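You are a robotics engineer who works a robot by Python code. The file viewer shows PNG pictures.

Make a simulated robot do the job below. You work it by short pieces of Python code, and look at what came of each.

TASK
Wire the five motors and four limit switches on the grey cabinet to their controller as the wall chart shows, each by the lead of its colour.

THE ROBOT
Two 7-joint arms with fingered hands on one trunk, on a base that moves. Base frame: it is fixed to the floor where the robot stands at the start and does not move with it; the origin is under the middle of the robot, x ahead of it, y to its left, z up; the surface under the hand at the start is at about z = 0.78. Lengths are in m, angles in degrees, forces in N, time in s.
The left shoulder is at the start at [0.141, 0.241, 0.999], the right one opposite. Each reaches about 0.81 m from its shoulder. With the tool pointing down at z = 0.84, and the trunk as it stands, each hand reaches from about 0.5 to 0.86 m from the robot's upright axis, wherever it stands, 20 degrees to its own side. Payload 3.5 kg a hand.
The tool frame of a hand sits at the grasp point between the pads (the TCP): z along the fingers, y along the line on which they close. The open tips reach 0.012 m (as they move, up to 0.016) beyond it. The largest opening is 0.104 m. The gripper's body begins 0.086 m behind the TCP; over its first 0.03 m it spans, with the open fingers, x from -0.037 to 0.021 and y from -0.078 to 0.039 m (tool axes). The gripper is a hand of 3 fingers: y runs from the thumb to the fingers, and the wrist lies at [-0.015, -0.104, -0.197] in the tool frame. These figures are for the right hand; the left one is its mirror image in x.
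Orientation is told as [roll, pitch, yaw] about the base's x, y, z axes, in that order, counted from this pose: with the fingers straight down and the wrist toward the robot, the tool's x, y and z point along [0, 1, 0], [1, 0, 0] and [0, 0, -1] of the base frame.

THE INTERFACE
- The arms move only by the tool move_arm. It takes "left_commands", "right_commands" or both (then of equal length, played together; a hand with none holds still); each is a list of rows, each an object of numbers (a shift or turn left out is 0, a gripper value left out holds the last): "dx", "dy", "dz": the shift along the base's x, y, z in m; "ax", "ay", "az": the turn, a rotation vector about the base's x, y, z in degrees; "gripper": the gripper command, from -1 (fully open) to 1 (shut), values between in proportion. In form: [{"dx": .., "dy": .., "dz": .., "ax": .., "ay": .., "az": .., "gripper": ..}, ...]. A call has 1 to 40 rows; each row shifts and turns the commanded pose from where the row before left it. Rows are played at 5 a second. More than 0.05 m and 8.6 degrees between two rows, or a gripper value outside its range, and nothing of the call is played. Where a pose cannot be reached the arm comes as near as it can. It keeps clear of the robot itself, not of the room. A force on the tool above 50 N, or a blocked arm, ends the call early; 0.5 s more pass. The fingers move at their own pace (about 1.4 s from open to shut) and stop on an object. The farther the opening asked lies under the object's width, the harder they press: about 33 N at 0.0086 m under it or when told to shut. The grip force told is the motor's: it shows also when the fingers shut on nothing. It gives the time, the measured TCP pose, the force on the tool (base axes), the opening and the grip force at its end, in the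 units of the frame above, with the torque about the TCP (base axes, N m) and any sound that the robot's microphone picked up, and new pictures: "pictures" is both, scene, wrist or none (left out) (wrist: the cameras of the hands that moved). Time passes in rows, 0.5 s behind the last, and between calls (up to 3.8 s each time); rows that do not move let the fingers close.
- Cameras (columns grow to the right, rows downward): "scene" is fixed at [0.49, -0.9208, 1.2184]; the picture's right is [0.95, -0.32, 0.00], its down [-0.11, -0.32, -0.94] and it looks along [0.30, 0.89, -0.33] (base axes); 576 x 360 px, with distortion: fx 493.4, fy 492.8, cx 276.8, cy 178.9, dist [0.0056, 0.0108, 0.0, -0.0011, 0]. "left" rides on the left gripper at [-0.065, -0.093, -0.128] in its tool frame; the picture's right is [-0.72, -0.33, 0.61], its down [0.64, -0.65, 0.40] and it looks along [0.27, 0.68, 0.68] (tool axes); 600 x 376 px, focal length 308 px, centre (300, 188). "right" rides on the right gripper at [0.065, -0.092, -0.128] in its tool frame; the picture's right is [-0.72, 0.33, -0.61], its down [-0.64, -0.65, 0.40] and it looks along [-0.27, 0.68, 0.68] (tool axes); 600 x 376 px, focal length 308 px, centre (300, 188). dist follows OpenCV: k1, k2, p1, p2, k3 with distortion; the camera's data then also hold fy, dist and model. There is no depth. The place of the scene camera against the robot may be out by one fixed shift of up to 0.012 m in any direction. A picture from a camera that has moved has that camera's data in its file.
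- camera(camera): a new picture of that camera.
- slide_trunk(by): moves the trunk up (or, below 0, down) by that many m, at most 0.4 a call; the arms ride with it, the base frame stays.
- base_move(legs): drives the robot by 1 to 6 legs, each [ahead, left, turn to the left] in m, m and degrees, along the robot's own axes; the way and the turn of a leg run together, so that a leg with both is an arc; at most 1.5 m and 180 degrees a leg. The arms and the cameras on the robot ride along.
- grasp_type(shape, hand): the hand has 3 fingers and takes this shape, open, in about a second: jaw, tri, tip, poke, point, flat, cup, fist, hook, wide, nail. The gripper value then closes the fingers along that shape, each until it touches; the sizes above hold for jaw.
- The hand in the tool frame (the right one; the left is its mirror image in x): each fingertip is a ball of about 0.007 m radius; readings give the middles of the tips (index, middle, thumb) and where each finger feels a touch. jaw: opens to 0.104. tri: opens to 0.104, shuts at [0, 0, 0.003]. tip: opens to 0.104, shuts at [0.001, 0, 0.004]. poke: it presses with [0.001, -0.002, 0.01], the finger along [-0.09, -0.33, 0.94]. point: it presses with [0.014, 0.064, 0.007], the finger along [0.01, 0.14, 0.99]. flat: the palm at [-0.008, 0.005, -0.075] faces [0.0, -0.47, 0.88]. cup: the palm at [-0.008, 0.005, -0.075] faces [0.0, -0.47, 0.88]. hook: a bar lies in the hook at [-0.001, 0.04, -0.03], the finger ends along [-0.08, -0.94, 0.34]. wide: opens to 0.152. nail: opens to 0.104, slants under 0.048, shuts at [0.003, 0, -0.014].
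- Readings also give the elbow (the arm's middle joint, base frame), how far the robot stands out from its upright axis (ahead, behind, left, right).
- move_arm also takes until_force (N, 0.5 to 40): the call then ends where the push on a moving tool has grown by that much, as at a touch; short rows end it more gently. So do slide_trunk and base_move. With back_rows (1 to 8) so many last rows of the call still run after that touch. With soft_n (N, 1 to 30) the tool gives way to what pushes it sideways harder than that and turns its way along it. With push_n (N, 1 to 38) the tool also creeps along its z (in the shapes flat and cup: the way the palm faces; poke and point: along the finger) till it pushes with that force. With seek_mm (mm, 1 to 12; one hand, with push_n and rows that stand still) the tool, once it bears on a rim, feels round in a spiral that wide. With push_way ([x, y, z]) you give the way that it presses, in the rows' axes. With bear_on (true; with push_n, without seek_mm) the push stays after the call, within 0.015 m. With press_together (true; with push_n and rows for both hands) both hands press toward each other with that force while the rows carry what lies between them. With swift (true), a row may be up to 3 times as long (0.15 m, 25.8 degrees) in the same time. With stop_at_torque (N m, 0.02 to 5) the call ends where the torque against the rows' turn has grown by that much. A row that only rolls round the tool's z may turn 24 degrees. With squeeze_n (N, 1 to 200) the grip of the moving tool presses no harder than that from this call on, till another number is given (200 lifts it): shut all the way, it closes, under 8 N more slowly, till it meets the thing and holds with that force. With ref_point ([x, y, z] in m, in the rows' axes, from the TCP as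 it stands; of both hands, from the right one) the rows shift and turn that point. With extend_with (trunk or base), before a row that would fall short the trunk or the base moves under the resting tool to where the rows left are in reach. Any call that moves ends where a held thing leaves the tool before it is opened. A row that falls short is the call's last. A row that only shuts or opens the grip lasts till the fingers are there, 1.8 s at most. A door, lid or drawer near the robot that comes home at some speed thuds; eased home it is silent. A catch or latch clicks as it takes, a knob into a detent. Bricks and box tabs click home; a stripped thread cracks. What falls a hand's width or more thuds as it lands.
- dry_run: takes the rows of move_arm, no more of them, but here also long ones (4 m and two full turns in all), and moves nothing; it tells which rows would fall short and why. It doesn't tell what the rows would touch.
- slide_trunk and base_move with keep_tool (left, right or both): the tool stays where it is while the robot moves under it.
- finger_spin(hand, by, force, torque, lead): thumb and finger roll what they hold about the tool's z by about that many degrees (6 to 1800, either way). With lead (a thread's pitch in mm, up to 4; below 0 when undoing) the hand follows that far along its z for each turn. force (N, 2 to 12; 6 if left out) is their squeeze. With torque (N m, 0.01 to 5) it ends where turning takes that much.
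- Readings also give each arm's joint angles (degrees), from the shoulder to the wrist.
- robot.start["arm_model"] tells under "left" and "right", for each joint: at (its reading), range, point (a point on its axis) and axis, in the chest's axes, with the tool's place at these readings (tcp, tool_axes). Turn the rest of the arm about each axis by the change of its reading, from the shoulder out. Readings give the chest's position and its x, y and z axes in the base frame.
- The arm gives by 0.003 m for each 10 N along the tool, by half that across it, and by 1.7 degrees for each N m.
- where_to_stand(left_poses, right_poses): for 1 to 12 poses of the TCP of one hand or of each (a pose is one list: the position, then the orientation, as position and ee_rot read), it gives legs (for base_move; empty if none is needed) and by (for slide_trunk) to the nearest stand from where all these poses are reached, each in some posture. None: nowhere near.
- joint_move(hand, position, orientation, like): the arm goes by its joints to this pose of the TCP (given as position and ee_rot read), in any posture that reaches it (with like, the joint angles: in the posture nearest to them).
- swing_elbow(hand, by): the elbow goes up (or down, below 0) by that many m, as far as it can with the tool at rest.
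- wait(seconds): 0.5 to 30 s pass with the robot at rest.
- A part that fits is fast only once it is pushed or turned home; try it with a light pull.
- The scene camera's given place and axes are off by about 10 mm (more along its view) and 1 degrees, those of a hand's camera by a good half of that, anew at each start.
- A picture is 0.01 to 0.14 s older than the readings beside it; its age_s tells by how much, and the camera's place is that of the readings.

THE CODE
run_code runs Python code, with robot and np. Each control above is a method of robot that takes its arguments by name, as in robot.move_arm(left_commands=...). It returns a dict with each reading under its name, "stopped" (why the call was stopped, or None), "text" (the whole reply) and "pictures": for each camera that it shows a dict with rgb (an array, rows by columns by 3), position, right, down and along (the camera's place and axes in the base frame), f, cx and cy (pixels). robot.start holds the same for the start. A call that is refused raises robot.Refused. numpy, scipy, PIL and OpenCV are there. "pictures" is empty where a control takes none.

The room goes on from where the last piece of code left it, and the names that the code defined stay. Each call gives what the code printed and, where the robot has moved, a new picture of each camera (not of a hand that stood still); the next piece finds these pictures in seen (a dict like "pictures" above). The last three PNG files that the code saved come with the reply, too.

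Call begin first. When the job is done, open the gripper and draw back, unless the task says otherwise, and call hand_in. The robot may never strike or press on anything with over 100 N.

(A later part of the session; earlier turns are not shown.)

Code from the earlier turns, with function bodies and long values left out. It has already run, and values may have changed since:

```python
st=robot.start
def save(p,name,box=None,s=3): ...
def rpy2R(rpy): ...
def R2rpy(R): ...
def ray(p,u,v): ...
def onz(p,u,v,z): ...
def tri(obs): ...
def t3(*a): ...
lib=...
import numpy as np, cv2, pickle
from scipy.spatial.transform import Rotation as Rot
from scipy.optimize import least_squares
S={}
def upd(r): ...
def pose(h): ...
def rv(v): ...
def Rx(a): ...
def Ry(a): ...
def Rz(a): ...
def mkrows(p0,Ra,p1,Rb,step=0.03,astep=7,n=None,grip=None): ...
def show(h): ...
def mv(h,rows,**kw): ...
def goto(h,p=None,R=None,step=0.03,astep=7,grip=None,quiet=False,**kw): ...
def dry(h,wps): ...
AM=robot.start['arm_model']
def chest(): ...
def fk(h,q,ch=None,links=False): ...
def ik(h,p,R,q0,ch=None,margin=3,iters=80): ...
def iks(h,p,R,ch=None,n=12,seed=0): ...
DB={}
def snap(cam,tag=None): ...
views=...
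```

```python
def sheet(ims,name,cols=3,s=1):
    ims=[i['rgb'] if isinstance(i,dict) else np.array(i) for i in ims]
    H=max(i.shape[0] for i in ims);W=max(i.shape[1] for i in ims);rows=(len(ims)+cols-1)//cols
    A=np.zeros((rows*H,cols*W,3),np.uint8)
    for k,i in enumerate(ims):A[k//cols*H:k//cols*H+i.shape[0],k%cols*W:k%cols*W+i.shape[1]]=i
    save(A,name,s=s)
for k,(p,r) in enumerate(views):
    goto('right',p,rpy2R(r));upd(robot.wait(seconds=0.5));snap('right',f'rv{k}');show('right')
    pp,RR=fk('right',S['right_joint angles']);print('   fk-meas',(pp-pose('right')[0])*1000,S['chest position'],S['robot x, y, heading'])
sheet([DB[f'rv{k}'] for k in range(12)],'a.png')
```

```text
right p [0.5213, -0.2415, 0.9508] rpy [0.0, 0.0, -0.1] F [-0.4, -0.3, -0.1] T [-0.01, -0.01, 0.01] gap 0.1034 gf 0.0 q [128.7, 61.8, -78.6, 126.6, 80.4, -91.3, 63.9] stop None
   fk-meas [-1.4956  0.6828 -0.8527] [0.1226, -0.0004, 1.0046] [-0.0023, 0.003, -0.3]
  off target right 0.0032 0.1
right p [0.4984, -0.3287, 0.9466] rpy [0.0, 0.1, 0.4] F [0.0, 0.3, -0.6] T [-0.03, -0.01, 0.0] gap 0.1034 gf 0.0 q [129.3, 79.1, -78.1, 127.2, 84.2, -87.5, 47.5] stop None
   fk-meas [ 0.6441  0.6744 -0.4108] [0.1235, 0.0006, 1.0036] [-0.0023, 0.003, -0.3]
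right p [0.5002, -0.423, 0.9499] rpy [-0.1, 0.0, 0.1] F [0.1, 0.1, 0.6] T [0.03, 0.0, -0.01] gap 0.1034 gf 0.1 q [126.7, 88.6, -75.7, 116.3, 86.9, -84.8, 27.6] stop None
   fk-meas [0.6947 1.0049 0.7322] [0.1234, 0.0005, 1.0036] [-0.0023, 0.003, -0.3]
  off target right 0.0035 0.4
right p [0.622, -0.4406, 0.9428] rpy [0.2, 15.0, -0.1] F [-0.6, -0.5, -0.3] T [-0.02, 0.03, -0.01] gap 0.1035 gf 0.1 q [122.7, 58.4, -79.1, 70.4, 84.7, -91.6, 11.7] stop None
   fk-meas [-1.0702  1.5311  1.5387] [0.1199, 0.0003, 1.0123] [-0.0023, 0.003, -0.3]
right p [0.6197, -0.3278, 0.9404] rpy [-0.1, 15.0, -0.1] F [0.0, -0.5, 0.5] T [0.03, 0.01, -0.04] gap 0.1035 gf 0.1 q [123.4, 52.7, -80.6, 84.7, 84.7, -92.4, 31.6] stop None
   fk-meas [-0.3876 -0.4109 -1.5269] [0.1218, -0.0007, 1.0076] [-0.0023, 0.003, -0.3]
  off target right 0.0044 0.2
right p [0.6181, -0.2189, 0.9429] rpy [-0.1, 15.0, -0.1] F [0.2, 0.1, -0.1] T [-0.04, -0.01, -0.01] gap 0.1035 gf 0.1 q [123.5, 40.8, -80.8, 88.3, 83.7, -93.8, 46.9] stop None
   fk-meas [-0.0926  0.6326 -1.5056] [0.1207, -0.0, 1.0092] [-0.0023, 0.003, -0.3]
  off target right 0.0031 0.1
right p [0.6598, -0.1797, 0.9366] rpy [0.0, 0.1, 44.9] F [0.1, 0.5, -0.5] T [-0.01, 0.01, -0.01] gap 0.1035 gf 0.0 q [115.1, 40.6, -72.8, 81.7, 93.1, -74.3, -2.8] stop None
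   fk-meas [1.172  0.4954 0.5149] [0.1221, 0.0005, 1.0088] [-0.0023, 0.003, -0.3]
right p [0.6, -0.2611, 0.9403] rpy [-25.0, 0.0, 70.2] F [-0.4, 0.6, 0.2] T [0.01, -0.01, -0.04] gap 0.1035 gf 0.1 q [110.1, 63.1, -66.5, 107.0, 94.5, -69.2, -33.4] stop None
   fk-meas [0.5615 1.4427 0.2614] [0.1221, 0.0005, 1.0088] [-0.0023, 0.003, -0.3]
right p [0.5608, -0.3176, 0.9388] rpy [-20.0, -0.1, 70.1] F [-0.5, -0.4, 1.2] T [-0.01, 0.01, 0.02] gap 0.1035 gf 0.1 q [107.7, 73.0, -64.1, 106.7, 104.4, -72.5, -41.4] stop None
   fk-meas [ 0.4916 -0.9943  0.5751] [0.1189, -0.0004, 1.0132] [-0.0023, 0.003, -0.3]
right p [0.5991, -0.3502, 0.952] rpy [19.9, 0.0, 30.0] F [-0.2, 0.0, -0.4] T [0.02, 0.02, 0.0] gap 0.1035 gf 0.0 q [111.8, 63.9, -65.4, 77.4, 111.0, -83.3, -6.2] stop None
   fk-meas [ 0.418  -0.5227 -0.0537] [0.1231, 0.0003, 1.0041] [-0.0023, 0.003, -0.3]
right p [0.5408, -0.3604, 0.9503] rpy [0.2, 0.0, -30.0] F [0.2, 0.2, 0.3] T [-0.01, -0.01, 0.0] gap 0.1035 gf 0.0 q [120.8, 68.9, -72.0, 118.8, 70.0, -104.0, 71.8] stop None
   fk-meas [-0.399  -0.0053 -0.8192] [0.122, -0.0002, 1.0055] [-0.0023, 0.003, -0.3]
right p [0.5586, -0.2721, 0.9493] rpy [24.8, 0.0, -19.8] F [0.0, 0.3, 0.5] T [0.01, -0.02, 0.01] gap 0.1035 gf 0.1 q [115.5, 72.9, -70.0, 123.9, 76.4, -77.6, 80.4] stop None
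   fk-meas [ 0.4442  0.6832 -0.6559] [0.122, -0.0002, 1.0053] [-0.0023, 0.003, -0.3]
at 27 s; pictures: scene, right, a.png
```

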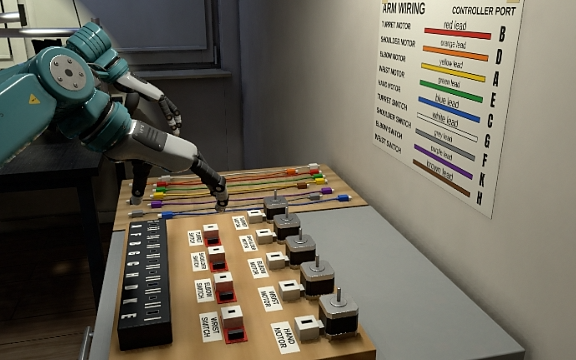

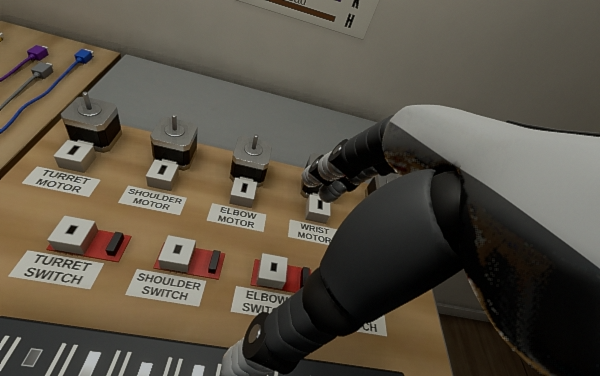

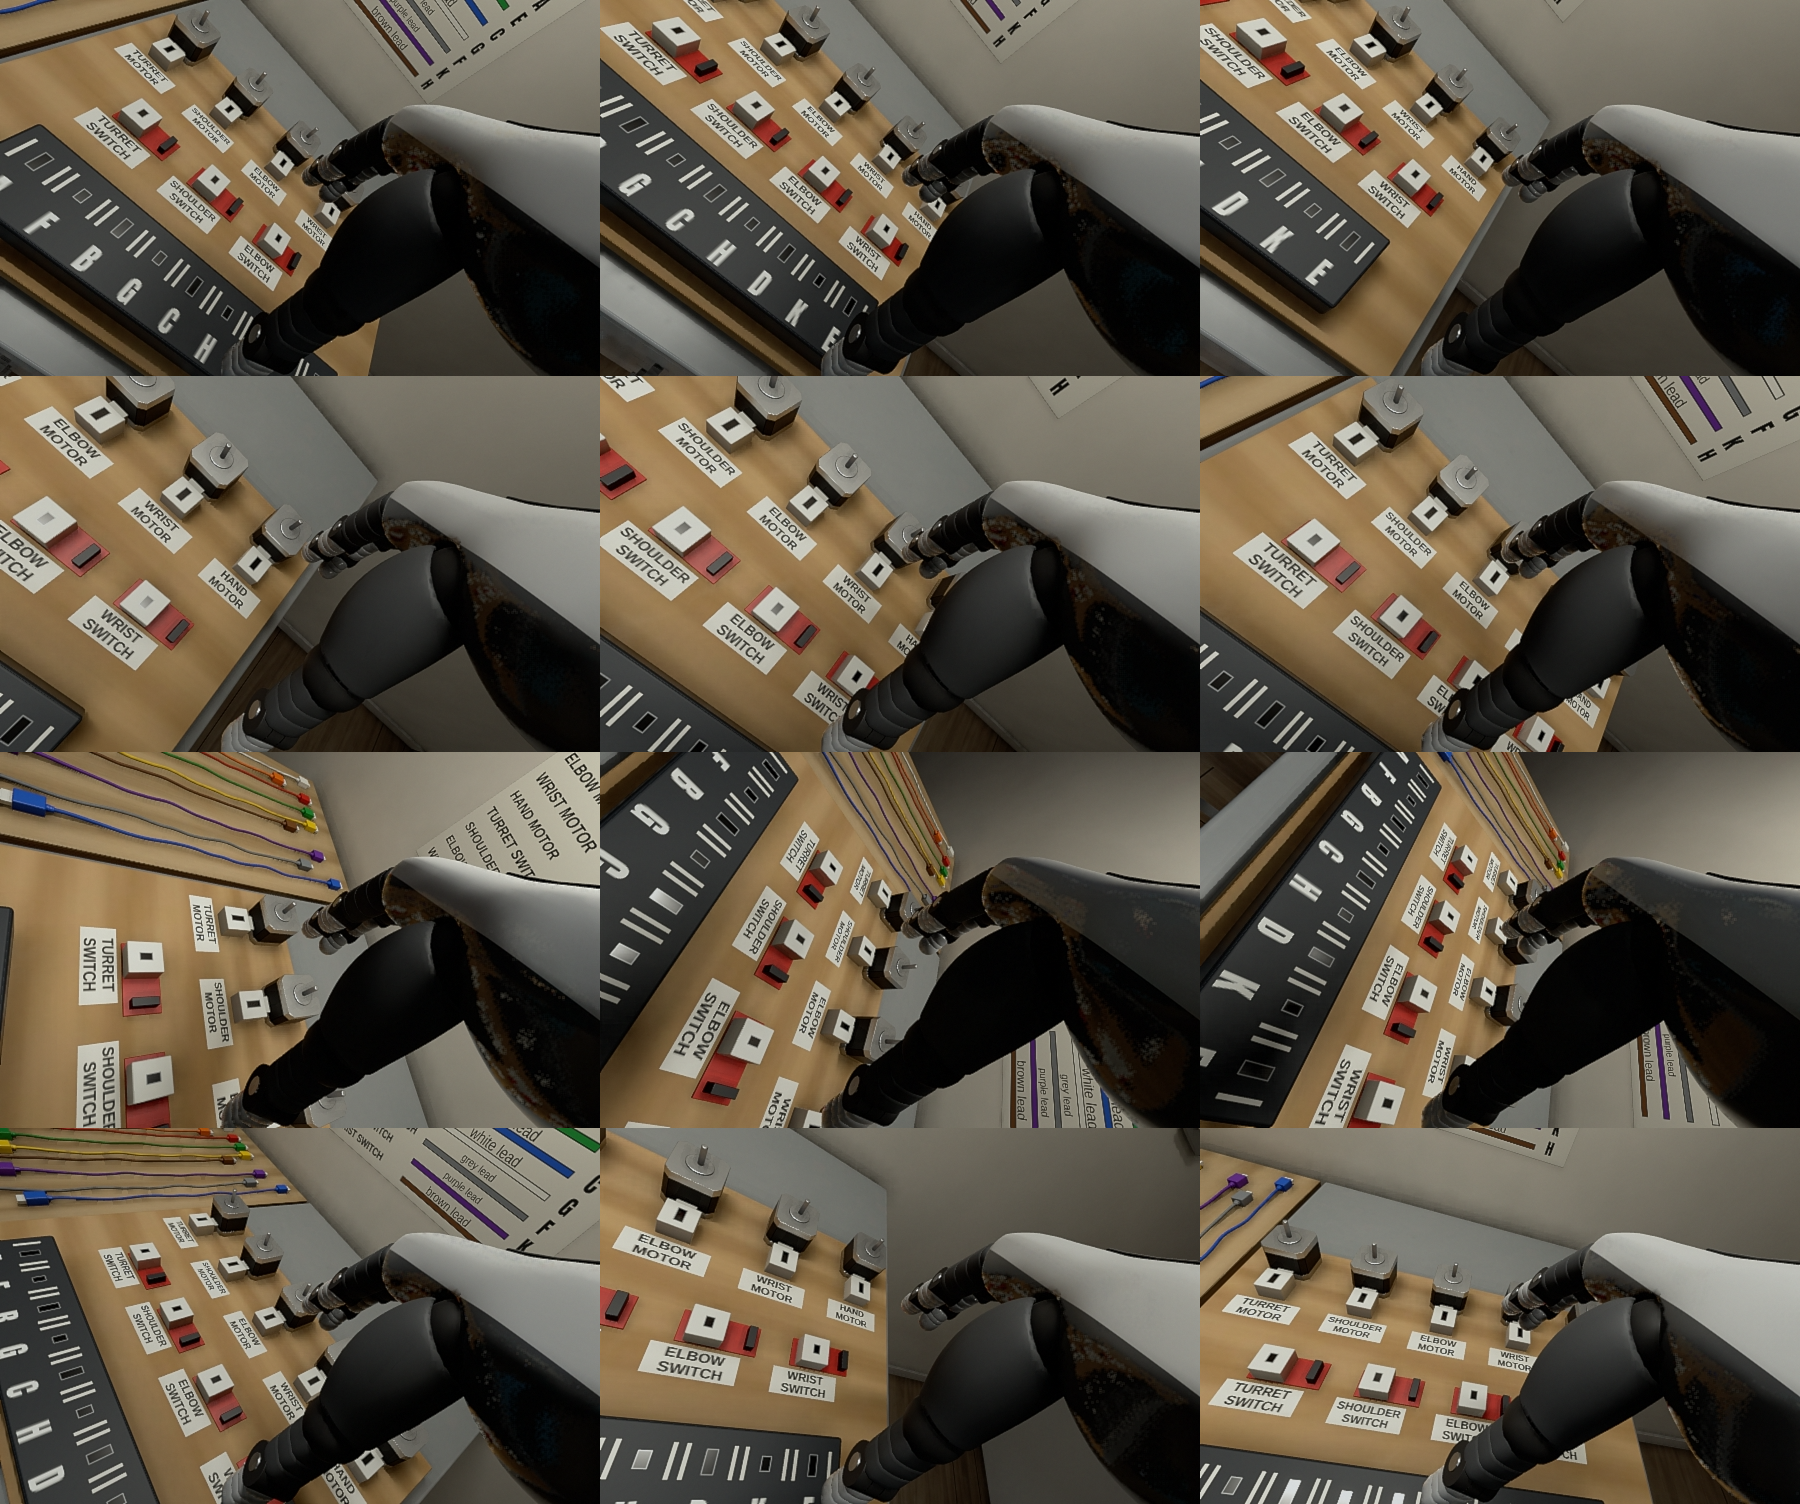

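```python
def camRt(p): return np.array(p['position'],float),np.array([p['right'],p['down'],p['along']],float).T
for k in ['r1','rv0','rv5','rv7','l1']:
    p=DB[k];h=p['cam'];tp,tR=p[h+'_pose'];c,C=camRt(p)
    print(k,tR.T@(c-tp),(tR.T@C).T.ravel())
def proj(c,C,X,f=308.5,cx=300.,cy=188.):
    Y=(np.asarray(X,float)-c)@C
    return np.stack([cx+f*Y[...,0]/Y[...,2],cy+f*Y[...,1]/Y[...,2]],-1),Y[...,2]
# hand mask (right cam, open jaw)
stack=np.array([DB[f'rv{k}']['rgb'] for k in range(12)]).astype(float)
m=np.zeros((376,600),np.uint8)
cv2.fillPoly(m,[np.array([(218,376),(220,345),(245,315),(300,285),(330,235),(345,205),(318,205),(298,180),(305,160),(385,112),(410,100),(600,125),(600,376),(540,376),(465,275),(400,312),(290,366),(280,376)])],1)
MASK={'right':m>0,'left':m[:,::-1]>0}
def ortho(p,x0,x1,y0,y1,z,res=0.0005,cC=None,mask=True):
    c,C=cC if cC is not None else camRt(p)
    xs=np.arange(x1,x0,-res);ys=np.arange(y1,y0,-res)
    X=np.stack(np.broadcast_arrays(xs[:,None],ys[None,:],z),-1)
    if p['cam']=='scene': uv,d=projS(c,C,X)
    else: uv,d=proj(c,C,X)
    uv=uv.astype(np.float32)-PIXOFF
    im=cv2.remap(p['rgb'],uv[...,0],uv[...,1],cv2.INTER_CUBIC)
    H,W=p['rgb'].shape[:2]
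    ok=(d>0)&(uv[...,0]>1)&(uv[...,0]<W-2)&(uv[...,1]>1)&(uv[...,1]<H-2)
    if mask and p['cam'] in MASK: ok&=cv2.remap(MASK[p['cam']].astype(np.uint8),uv[...,0],uv[...,1],cv2.INTER_NEAREST)==0
    im[~ok]=0
    return im,ok
PIXOFF=0.5
sheet([ortho(DB[f'rv{k}'],0.46,0.80,-0.48,0.0,0.797,0.0008)[0] for k in range(12)],'a.png')
```

```text
r1 [ 0.0644 -0.0918 -0.1286] [-0.7179  0.3286 -0.6137 -0.6428 -0.6512  0.4034 -0.2671  0.6841  0.6787]
rv0 [ 0.0654 -0.0927 -0.128 ] [-0.7192  0.3278 -0.6125 -0.6415 -0.6518  0.4044 -0.2667  0.6838  0.6791]
rv5 [ 0.065  -0.0905 -0.1287] [-0.7199  0.3249 -0.6132 -0.6399 -0.653   0.4052 -0.2688  0.6841  0.678 ]
rv7 [ 0.0641 -0.0935 -0.1284] [-0.7186  0.3237 -0.6155 -0.6414 -0.6507  0.4066 -0.2688  0.6869  0.6753]
l1 [-0.0654 -0.0912 -0.1287] [-0.72   -0.3245  0.6135  0.6392 -0.6542  0.4042  0.2701  0.6832  0.6784]
at 27 s; pictures: a.png
```

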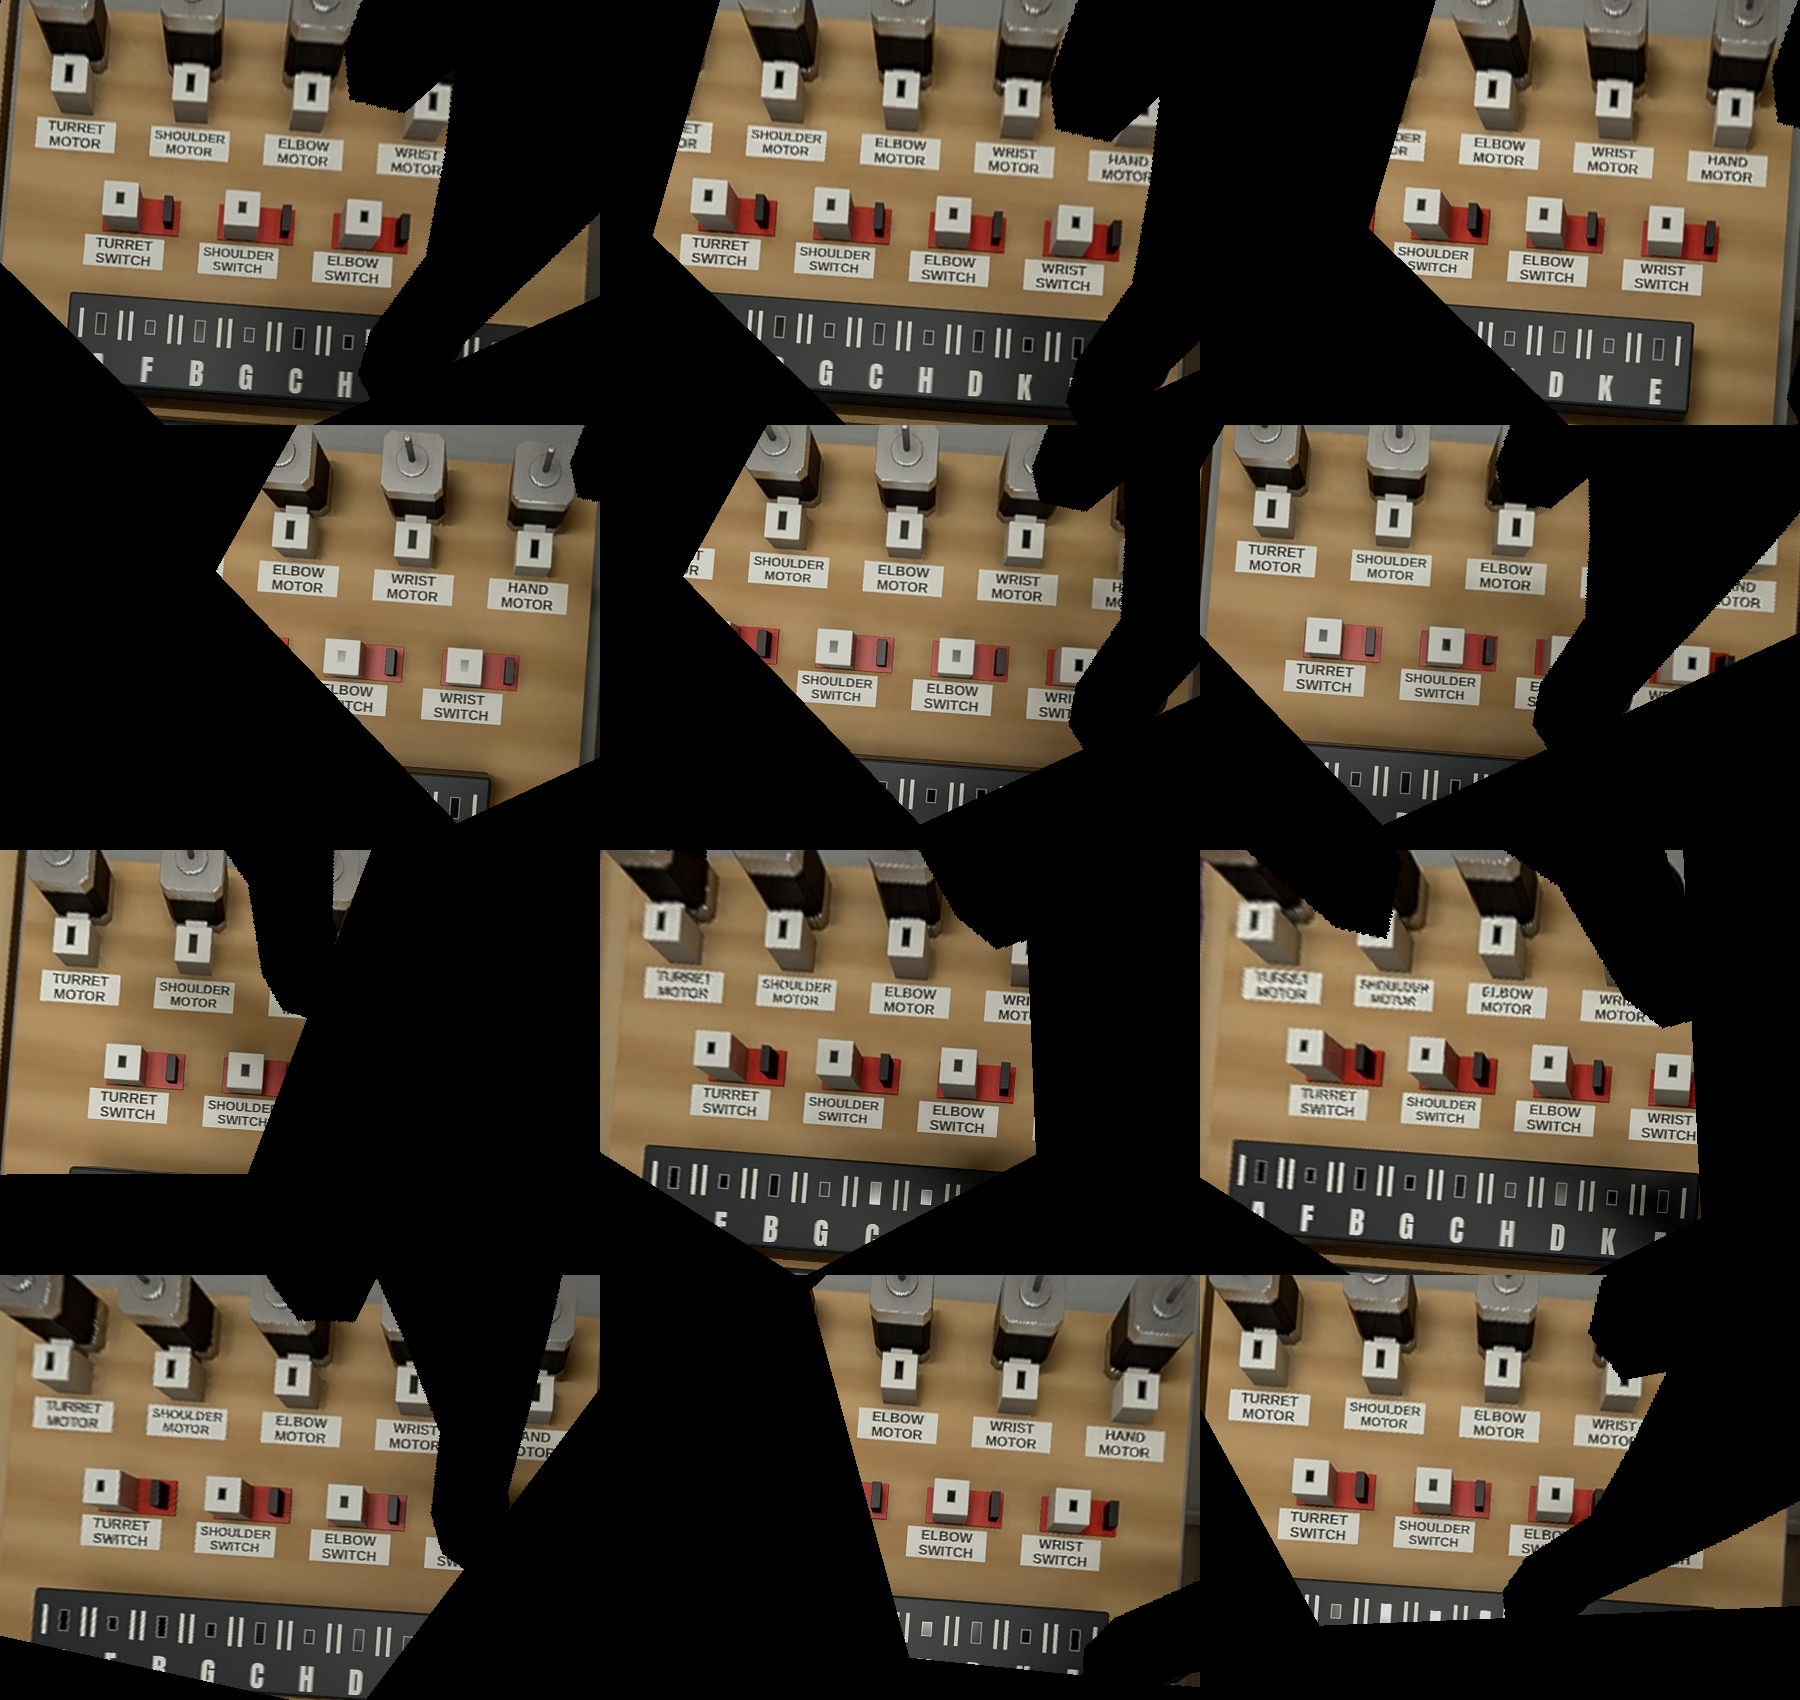

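```python
sheet([ortho(DB[f'rv{k}'],0.46,0.76,-0.46,-0.02,0.825,0.0005)[0] for k in (0,1,2,7,8,9)],'a.png',cols=2)
```

```text
at 27 s; pictures: a.png
```

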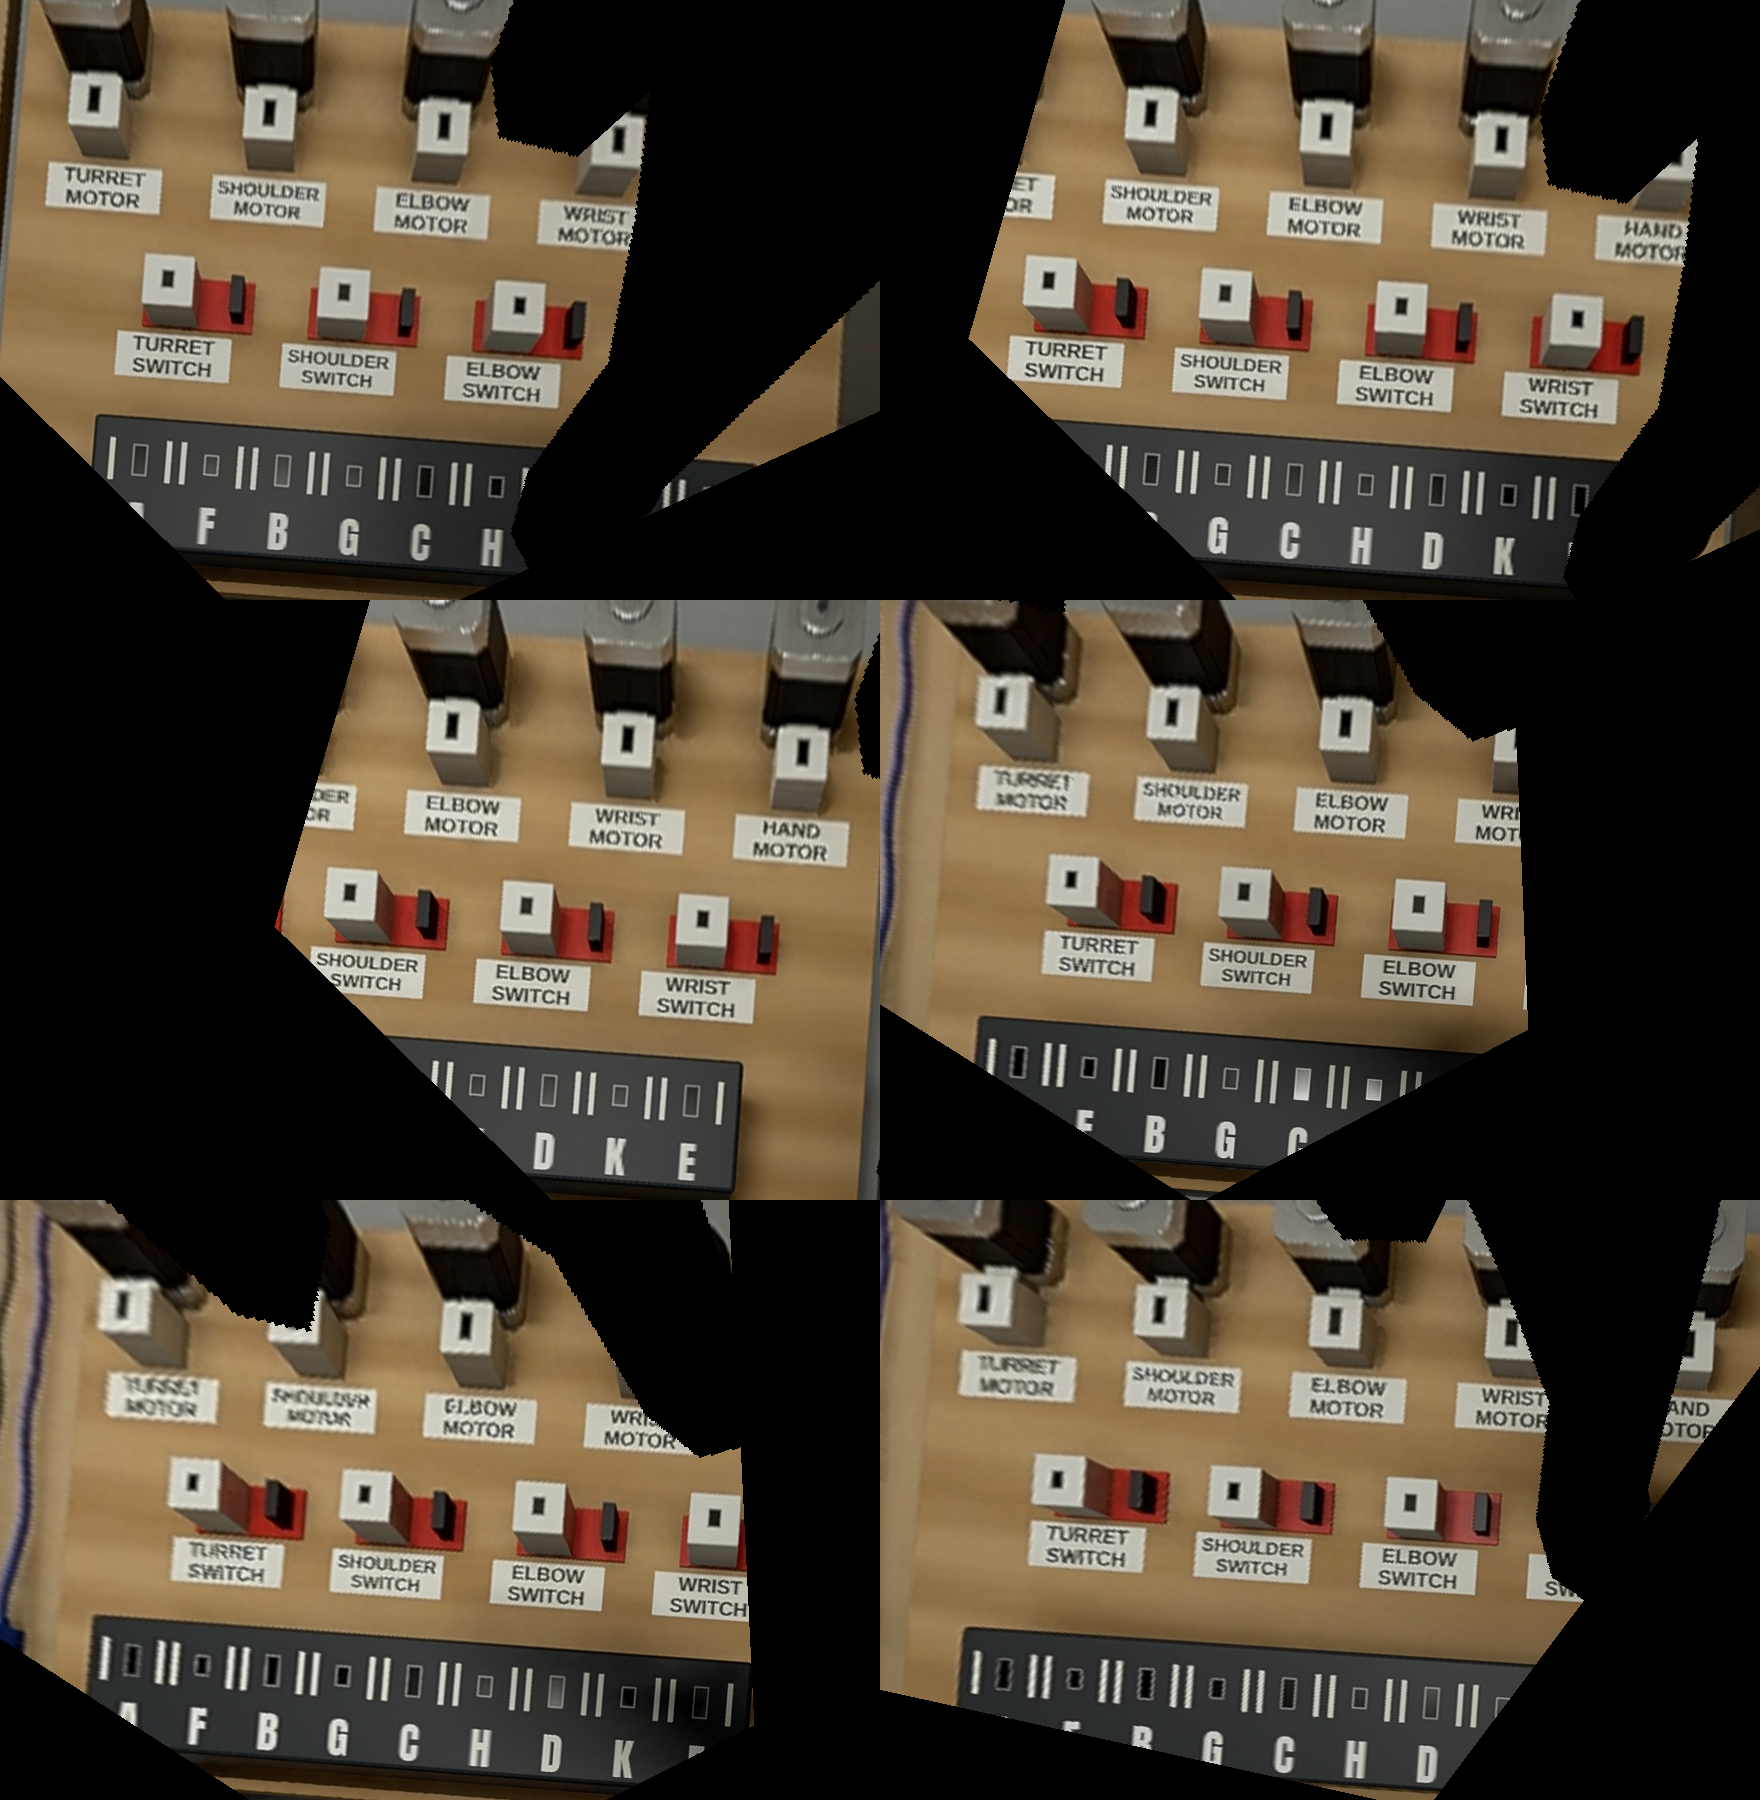

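```python
lib2='''
BY=-4.3
def bax(): return Rz(BY)
def patch(p,X,hx,hy,res,cC=None,Rb=None):
    c,C=cC if cC is not None else cam(p)
    Rb=bax() if Rb is None else Rb
    nx=int(round(hx/res));ny=int(round(hy/res))
    a=np.arange(nx,-nx-1,-1)*res;b=np.arange(ny,-ny-1,-1)*res
    P=X+a[:,None,None]*Rb[:,0]+b[None,:,None]*Rb[:,1]
    uv,d=(projS if p['cam']=='scene' else proj)(c,C,P);uv=uv.astype(np.float32)-PIXOFF
    im=cv2.remap(p['rgb'],uv[...,0],uv[...,1],cv2.INTER_CUBIC)
    H,W=p['rgb'].shape[:2]
    ok=(d>0)&(uv[...,0]>1)&(uv[...,0]<W-2)&(uv[...,1]>1)&(uv[...,1]<H-2)
    if p['cam'] in MASK: ok&=cv2.remap(MASK[p['cam']].astype(np.uint8),uv[...,0],uv[...,1],cv2.INTER_NEAREST)==0
    return im,ok
def projS(c,C,X):
    Y=(np.asarray(X,float)-c)@C;x=Y[...,0]/Y[...,2];y=Y[...,1]/Y[...,2];r2=x*x+y*y
    k1,k2,p1,p2=0.0056,0.0108,0,-0.0011;g=1+k1*r2+k2*r2*r2
    return np.stack([276.8+493.4*(x*g+2*p1*x*y+p2*(r2+2*x*x)),178.9+492.8*(y*g+p1*(r2+2*y*y)+2*p2*x*y)],-1),Y[...,2]
CAL={'left':np.zeros(6),'right':np.zeros(6),'scene':np.zeros(6)}
def app(c,C,x): return c+C@x[:3],C@Rot.from_rotvec(x[3:6]).as_matrix()
def cam(p):
    if 'cC' in p: return p['cC']
    return app(*camRt(p),CAL[p['cam']])
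def PJ(p,X,cC=None): return (projS if p['cam']=='scene' else proj)(*(cC if cC is not None else cam(p)),X)[0]
def gray(im): return cv2.cvtColor(im,cv2.COLOR_RGB2GRAY).astype(np.float32)
def match(p,X,T,srch,res=0.0004,cC=None):
    nx=(T.shape[0]-1)//2;ny=(T.shape[1]-1)//2;k=int(round(srch/res))
    im,ok=patch(p,X,(nx+k)*res,(ny+k)*res,res,cC)
    if ok.mean()<0.5:return None
    g=cv2.GaussianBlur(gray(im),(0,0),1.0)
    M=cv2.matchTemplate(g,T,cv2.TM_CCOEFF_NORMED);i,j=np.unravel_index(M.argmax(),M.shape)
    if i in(0,2*k) or j in(0,2*k) or not ok[i:i+2*nx+1,j:j+2*ny+1].all():return None
    di=0.5*(M[i-1,j]-M[i+1,j])/(M[i-1,j]-2*M[i,j]+M[i+1,j]);dj=0.5*(M[i,j-1]-M[i,j+1])/(M[i,j-1]-2*M[i,j]+M[i,j+1])
    Rb=bax();X2=X-(i+di-k)*res*Rb[:,0]-(j+dj-k)*res*Rb[:,1]
    return PJ(p,X2,cC),float(M[i,j])
def synth(rects,hx,hy,bg,res=0.0004):
    nx=int(round(hx/res));ny=int(round(hy/res));s=9
    a=(np.arange((2*nx+1)*s)-((2*nx+1)*s-1)/2)*res/s;b=(np.arange((2*ny+1)*s)-((2*ny+1)*s-1)/2)*res/s
    T=np.full((len(a),len(b)),bg,np.float32)
    for cx,cy,wx,wy,v in rects:T[np.ix_(abs(a-cx)<wx/2,abs(b-cy)<wy/2)]=v
    return cv2.GaussianBlur(cv2.resize(T,(2*ny+1,2*nx+1),interpolation=cv2.INTER_AREA),(0,0),1.6)
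'''
open('lib2.py','w').write(lib2);exec(lib2)
ex,ey=bax()[:,0],bax()[:,1]
FE={}
for i in range(5):
    FE[f'lm{i}']=dict(X=np.array([0.691,-0.060,0.797])-0.0905*i*ey,h=(0.014,0.033),kind='img')
    FE[f'sm{i}']=dict(X=np.array([0.7135,-0.0655,0.82])-0.0900*i*ey,h=(0.0105,0.009),kind='syn',T=synth([(0,0,0.014,0.0065,30)],0.0105,0.009,200))
for i in range(4):
    FE[f'ls{i}']=dict(X=np.array([0.5976,-0.099,0.797])-0.0905*i*ey,h=(0.012,0.033),kind='img')
    FE[f'ss{i}']=dict(X=np.array([0.623,-0.104,0.822])-0.0900*i*ey,h=(0.009,0.009),kind='syn',T=synth([(0,0,0.009,0.0065,30)],0.009,0.009,200))
for i in range(9):
    FE[f'le{i}']=dict(X=np.array([0.4990,-0.0875,0.826])-0.036*i*ey,h=(0.012,0.009),kind='img')
for i in range(8):
    FE[f'dl{i}']=dict(X=np.array([0.5285,-0.1075,0.826])-0.036*i*ey,h=(0.015,0.009),kind='syn',T=synth([(0,0.0038,0.021,0.003,200),(0,-0.0038,0.021,0.003,200)],0.015,0.009,40))
RV=[f'rv{k}' for k in range(12)]+['r1']
p=dict(st['pictures']['right']);p['cam']='right';DB['r0']=p;RV.append('r0')
def mktemplates(keys):
    for n,f in FE.items():
        if f['kind']!='img':continue
        best=None
        for k in keys:
            p=DB[k];im,ok=patch(p,f['X'],*f['h'],0.0004)
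            if not ok.all():continue
            c,C=cam(p);d=c-f['X'];sc=d[2]/np.linalg.norm(d)**2.5
            if best is None or sc>best[0]:best=(sc,im,k)
        if best: f['T']=cv2.GaussianBlur(gray(best[1]),(0,0),1.0);f['ref']=best[2]
def allobs(keys,srch,thr=0.75):
    O=[]
    for k in keys:
        for n,f in FE.items():
            if 'T' not in f:continue
            r=match(DB[k],f['X'],f['T'],srch)
            if r and r[1]>thr:O.append((k,n,r[0]))
    return O
def BA(O,cams,perview=None):
    names=sorted({n for k,n,u in O});keys=sorted({k for k,n,u in O})
    ni={n:i for i,n in enumerate(names)}
    G={k:([ni[n] for kk,n,u in O if kk==k],np.array([u for kk,n,u in O if kk==k])) for k in keys}
    X0=np.array([FE[n]['X'] for n in names]);nc=6*len(cams);nx=X0.size
    def unpack(x):
        cal=dict(CAL);cal.update({c:x[6*i:6*i+6] for i,c in enumerate(cams)})
        return cal,x[nc:nc+nx].reshape(-1,3),x[nc+nx:].reshape(-1,6)
    def res(x):
        cal,X,pv=unpack(x);r=[]
        for i,k in enumerate(keys):
            p=DB[k];cC=app(*camRt(p),cal[p['cam']])
            if perview: cC=app(*cC,pv[i])
            r.append(((PJ(p,X[G[k][0]],cC)-G[k][1])/0.2).ravel())
        r.append(((X-X0)/0.02).ravel())
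        if perview: r.append((pv/np.array([perview[0]]*3+[perview[1]]*3)).ravel())
        return np.concatenate(r)
    x0=np.r_[np.concatenate([CAL[c] for c in cams]),X0.ravel(),np.zeros(6*len(keys) if perview else 0)]
    s=least_squares(res,x0,loss='soft_l1',f_scale=2,x_scale=0.001,max_nfev=30)
    cal,X,pv=unpack(s.x);r=res(s.x)[:2*len(O)]*0.2
    print('obs',len(O),'rms px',np.sqrt((r**2).mean()).round(3),'med',np.median(abs(r)).round(3))
    for c in cams:print(c,cal[c][:3]*1000,np.degrees(cal[c][3:]))
    return cal,dict(zip(names,X)),dict(zip(keys,pv))
for it in range(3):
    mktemplates(RV);O=allobs(RV,0.009 if it==0 else 0.004)
    cal,X,pv=BA(O,['right']);CAL.update(cal)
    for n in X:FE[n]['X']=X[n]
cal,X,pv=BA(O,['right'],(0.001,0.002))
for k in pv:print(k,pv[k][:3]*1000,np.degrees(pv[k][3:]))
for n in X:print(n,X[n],sum(1 for o in O if o[1]==n))
```

```text
obs 207 rms px 0.641 med 0.341
right [0.9917 1.9163 3.1718] [0.5162 0.6139 0.2992]
obs 216 rms px 0.662 med 0.348
right [0.9483 1.8106 3.1796] [0.5006 0.6056 0.2951]
obs 215 rms px 0.657 med 0.349
right [0.9129 1.8167 3.1235] [0.5013 0.6159 0.2887]
obs 215 rms px 0.039 med 0.019
right [-0.0555  1.9664  2.8284] [0.5345 0.7462 0.2307]
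r0 [-0.6959 -0.5192  0.3084] [ 0.0015 -0.0418  0.0807]
r1 [ 0.8021 -0.1402 -0.2206] [0.0267 0.0226 0.0194]
rv0 [-0.0883  0.0235 -0.3467] [ 0.0238  0.0186 -0.0448]
rv1 [0.2413 0.2362 0.4985] [-0.0983  0.0095  0.0623]
rv10 [ 1.2059 -0.4891  0.1773] [-0.0148  0.0271 -0.0184]
rv11 [ 0.6363  0.1354 -0.1341] [-0.0269 -0.0252 -0.0852]
rv2 [-0.3652 -0.0263 -0.0294] [-0.0487 -0.0015  0.0121]
rv3 [-0.1715  0.0339 -0.31  ] [ 0.0444  0.0572 -0.0046]
rv4 [-0.3863 -0.5516 -0.8031] [ 0.0788 -0.0141  0.0019]
rv5 [-1.1792  0.438   0.0151] [-0.0113 -0.0514 -0.0362]
rv6 [ 0.0871 -0.0856 -0.414 ] [0.0027 0.031  0.0116]
rv7 [ 0.1481 -0.4146  0.8823] [ 0.0322 -0.0639 -0.0029]
rv8 [-0.4964  0.7361  0.5884] [-0.0137 -0.0124 -0.0141]
rv9 [ 0.298   0.6537 -0.1715] [-0.      0.0429  0.0184]
dl0 [ 0.5282 -0.1138  0.8365] 6
dl1 [ 0.5257 -0.1477  0.8364] 7
dl2 [ 0.5231 -0.1815  0.8364] 6
dl3 [ 0.5205 -0.2154  0.8364] 5
dl4 [ 0.5179 -0.2493  0.8364] 5
dl5 [ 0.5153 -0.2831  0.8363] 5
dl6 [ 0.5127 -0.317   0.8363] 4
dl7 [ 0.5102 -0.3508  0.8364] 4
le0 [ 0.5023 -0.0912  0.8364] 2
le1 [ 0.5001 -0.1266  0.8362] 4
le2 [ 0.4946 -0.1632  0.8362] 4
le3 [ 0.4934 -0.1964  0.8362] 4
le4 [ 0.4893 -0.2313  0.8362] 3
le5 [ 0.4878 -0.2713  0.8361] 3
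le6 [ 0.4853 -0.3061  0.8363] 3
le7 [ 0.4807 -0.3423  0.8363] 2
le8 [ 0.481  -0.3769  0.8272] 1
lm0 [ 0.6873 -0.064   0.8029] 9
lm1 [ 0.6867 -0.1504  0.8028] 11
lm2 [ 0.6802 -0.2402  0.8029] 11
lm3 [ 0.6728 -0.3344  0.8029] 5
lm4 [ 0.6663 -0.4225  0.8031] 3
ls0 [ 0.5999 -0.1029  0.8028] 9
ls1 [ 0.5908 -0.1887  0.8027] 8
ls2 [ 0.5855 -0.2752  0.8027] 8
ls3 [ 0.5819 -0.3722  0.803 ] 4
sm0 [ 0.722  -0.0675  0.8209] 9
sm1 [ 0.7152 -0.1571  0.8209] 10
sm2 [ 0.7084 -0.2468  0.8209] 13
sm3 [ 0.7014 -0.3364  0.821 ] 5
sm4 [ 0.6943 -0.4259  0.8212] 3
ss0 [ 0.629  -0.1055  0.8208] 10
ss1 [ 0.6222 -0.1951  0.8208] 12
ss2 [ 0.6155 -0.2847  0.8206] 10
ss3 [ 0.6086 -0.3745  0.8206] 7
at 27 s; pictures: none, as the robot has not moved
```

```python
CAL.update(cal)
for n in X:FE[n]['X']=X[n]
BY=-4.36
goto('right',[0.52,-0.52,1.02],rpy2R([0,0,0]));show('right')
lviews=[([0.56,0.02,0.96],[0,0,-45]),([0.60,-0.08,0.95],[0,0,-45]),([0.52,-0.06,0.95],[0,0,0]),([0.62,-0.10,0.95],[0,15,0]),([0.62,-0.10,0.95],[-25,0,-20]),([0.62,-0.12,0.95],[20,0,-70]),([0.60,-0.05,0.95],[30,0,-90]),([0.66,-0.10,0.95],[0,10,-70]),([0.54,-0.12,0.95],[-10,0,-25]),([0.55,-0.05,0.96],[-25,0,10])]
print(dry('left',[(p,rpy2R(r)) for p,r in lviews[:5]]))
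print(dry('left',[(p,rpy2R(r)) for p,r in lviews[5:]]))
```

```text
right p [0.5215, -0.5194, 1.0212] rpy [0.0, 0.1, -0.4] F [0.1, 0.6, -0.4] T [-0.02, -0.02, -0.02] gap 0.1035 gf 0.3 q [121.2, 80.7, -59.4, 87.8, 85.7, -95.3, 6.2] stop None
every row is in reach
left fingertips at the last pose, as now bent (base frame): [[0.672, -0.125, 0.948], [0.678, -0.111, 0.94], [0.564, -0.08, 0.947]]
left hand would fall short: row 3 (row 3: the arm is stretched; short by 0.009 m and 4.0 degrees; another posture of the arm reaches the last pose; with extend_with the robot looks for a place from which the rows are in reach)
left fingertips at the last pose, as now bent (base frame): [[0.608, -0.046, 0.958], [0.607, -0.031, 0.95], [0.492, -0.06, 0.957]]
at 29 s; pictures: scene, right
```

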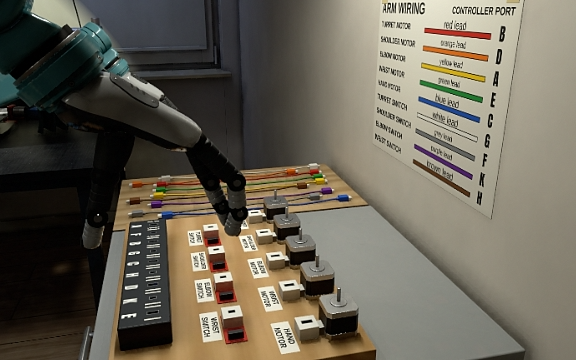

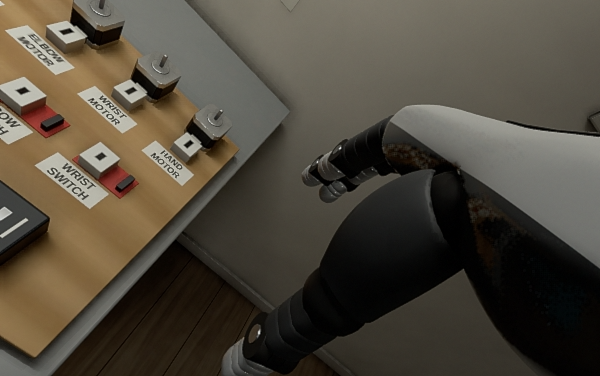

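```python
lib3='''
CMD={}
def sync(h): CMD[h]=pose(h)
def mv(h,rows,**kw):
    r=upd(robot.move_arm(**{h+'_commands':rows},**kw))
    p,R=CMD[h];p=p.copy()
    for w in rows:
        p=p+np.array([w.get(k,0) for k in('dx','dy','dz')]);R=rv([w.get(k,0) for k in('ax','ay','az')])@R
    pm,Rm=pose(h)
    if r['stopped'] or np.linalg.norm(pm-p)>0.006 or np.degrees(Rot.from_matrix(Rm@R.T).magnitude())>2 or any(k in kw for k in('push_n','soft_n')):
        if not r['stopped'] and not any(k in kw for k in('push_n','soft_n')): print('  resync',h,(pm-p)*1000,Rot.from_matrix(Rm@R.T).as_rotvec(degrees=True))
        sync(h)
    else: CMD[h]=(p,R)
    return r
def goto(h,p=None,R=None,step=0.03,astep=7,grip=None,**kw):
    p0,Ra=CMD[h]
    if p is None:p=p0
    if R is None:R=Ra
    rows=mkrows(p0,Ra,p,R,step,astep,grip=grip)
    for i in range(0,len(rows),40):
        r=mv(h,rows[i:i+40],**kw)
        if r['stopped']: print('STOP',r['stopped']);break
    return r
def snap(cam_,tag=None):
    r=upd(robot.camera(camera=cam_));p=dict(r['pictures'][cam_])
    for h in('left','right'):
        p[h+'_pose']=pose(h);p[h+'_cmd']=(CMD[h][0].copy(),CMD[h][1].copy());p[h+'_tips']=np.array(S[h+'_fingertips']);p[h+'_q']=list(S[h+'_joint angles'])
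    p['cam']=cam_;p['chest']=chest()
    if tag: DB[tag]=p
    return p
'''
open('lib3.py','w').write(lib3);exec(lib3)
sync('left');sync('right')
del lviews[7]
for k,(p,r) in enumerate(lviews):
    goto('left',p,rpy2R(r));upd(robot.wait(seconds=0.5));snap('left',f'lv{k}');show('left')
LV=[f'lv{k}' for k in range(len(lviews))]
sheet([DB[k] for k in LV],'a.png')
```

```text
left p [0.5597, 0.021, 0.9603] rpy [-0.2, 0.1, -45.0] F [0.4, -0.1, 0.1] T [0.03, 0.0, 0.0] gap 0.1038 gf 0.1 q [120.0, 27.6, -73.5, 101.5, 84.7, -77.0, 31.7] stop None
left p [0.6, -0.0796, 0.9475] rpy [-0.2, 0.1, -44.9] F [0.2, 0.2, 0.6] T [0.0, 0.01, 0.01] gap 0.1038 gf 0.1 q [120.8, 7.8, -77.3, 79.2, 81.0, -73.2, 29.2] stop None
left p [0.5222, -0.0599, 0.9484] rpy [0.0, 0.2, 0.1] F [0.6, -0.5, -0.3] T [-0.01, -0.01, 0.0] gap 0.1038 gf 0.0 q [130.5, 4.2, -83.4, 98.4, 74.9, -97.5, 92.3] stop None
left p [0.619, -0.1018, 0.9471] rpy [0.2, 14.8, 0.2] F [0.0, -0.3, -0.7] T [0.02, 0.05, 0.02] gap 0.1038 gf 0.1 q [128.1, -15.9, -84.7, 41.2, 82.8, -91.7, 56.8] stop None
left p [0.6209, -0.0989, 0.9497] rpy [-24.8, 0.1, -19.5] F [0.2, 0.5, 0.4] T [0.0, 0.05, -0.03] gap 0.1038 gf 0.1 q [120.3, 11.5, -81.5, 80.1, 81.9, -61.7, 61.6] stop None
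left p [0.6199, -0.1185, 0.9489] rpy [19.7, -0.1, -69.7] F [0.3, -0.2, -0.3] T [0.02, 0.0, 0.01] gap 0.1038 gf 0.0 q [125.1, 0.5, -84.6, 72.0, 83.2, -63.4, 0.1] stop None
left p [0.5994, -0.0489, 0.9485] rpy [30.0, 0.1, -89.6] F [0.8, -0.3, 0.4] T [0.01, 0.02, 0.03] gap 0.1038 gf 0.1 q [122.9, 19.6, -82.6, 94.9, 85.3, -57.6, -18.8] stop None
left p [0.5402, -0.12, 0.9505] rpy [-9.9, 0.2, -24.7] F [-0.4, 0.0, -0.5] T [0.01, 0.02, 0.01] gap 0.1038 gf 0.2 q [127.4, 5.7, -83.9, 91.1, 78.5, -72.9, 68.9] stop None
left p [0.5497, -0.0493, 0.9576] rpy [-25.1, 0.2, 10.2] F [-0.7, 0.7, -0.3] T [0.04, 0.02, -0.03] gap 0.1038 gf 0.0 q [127.1, 17.9, -83.4, 109.5, 67.9, -83.2, 112.6] stop None
at 50 s; pictures: scene, left, a.png
```

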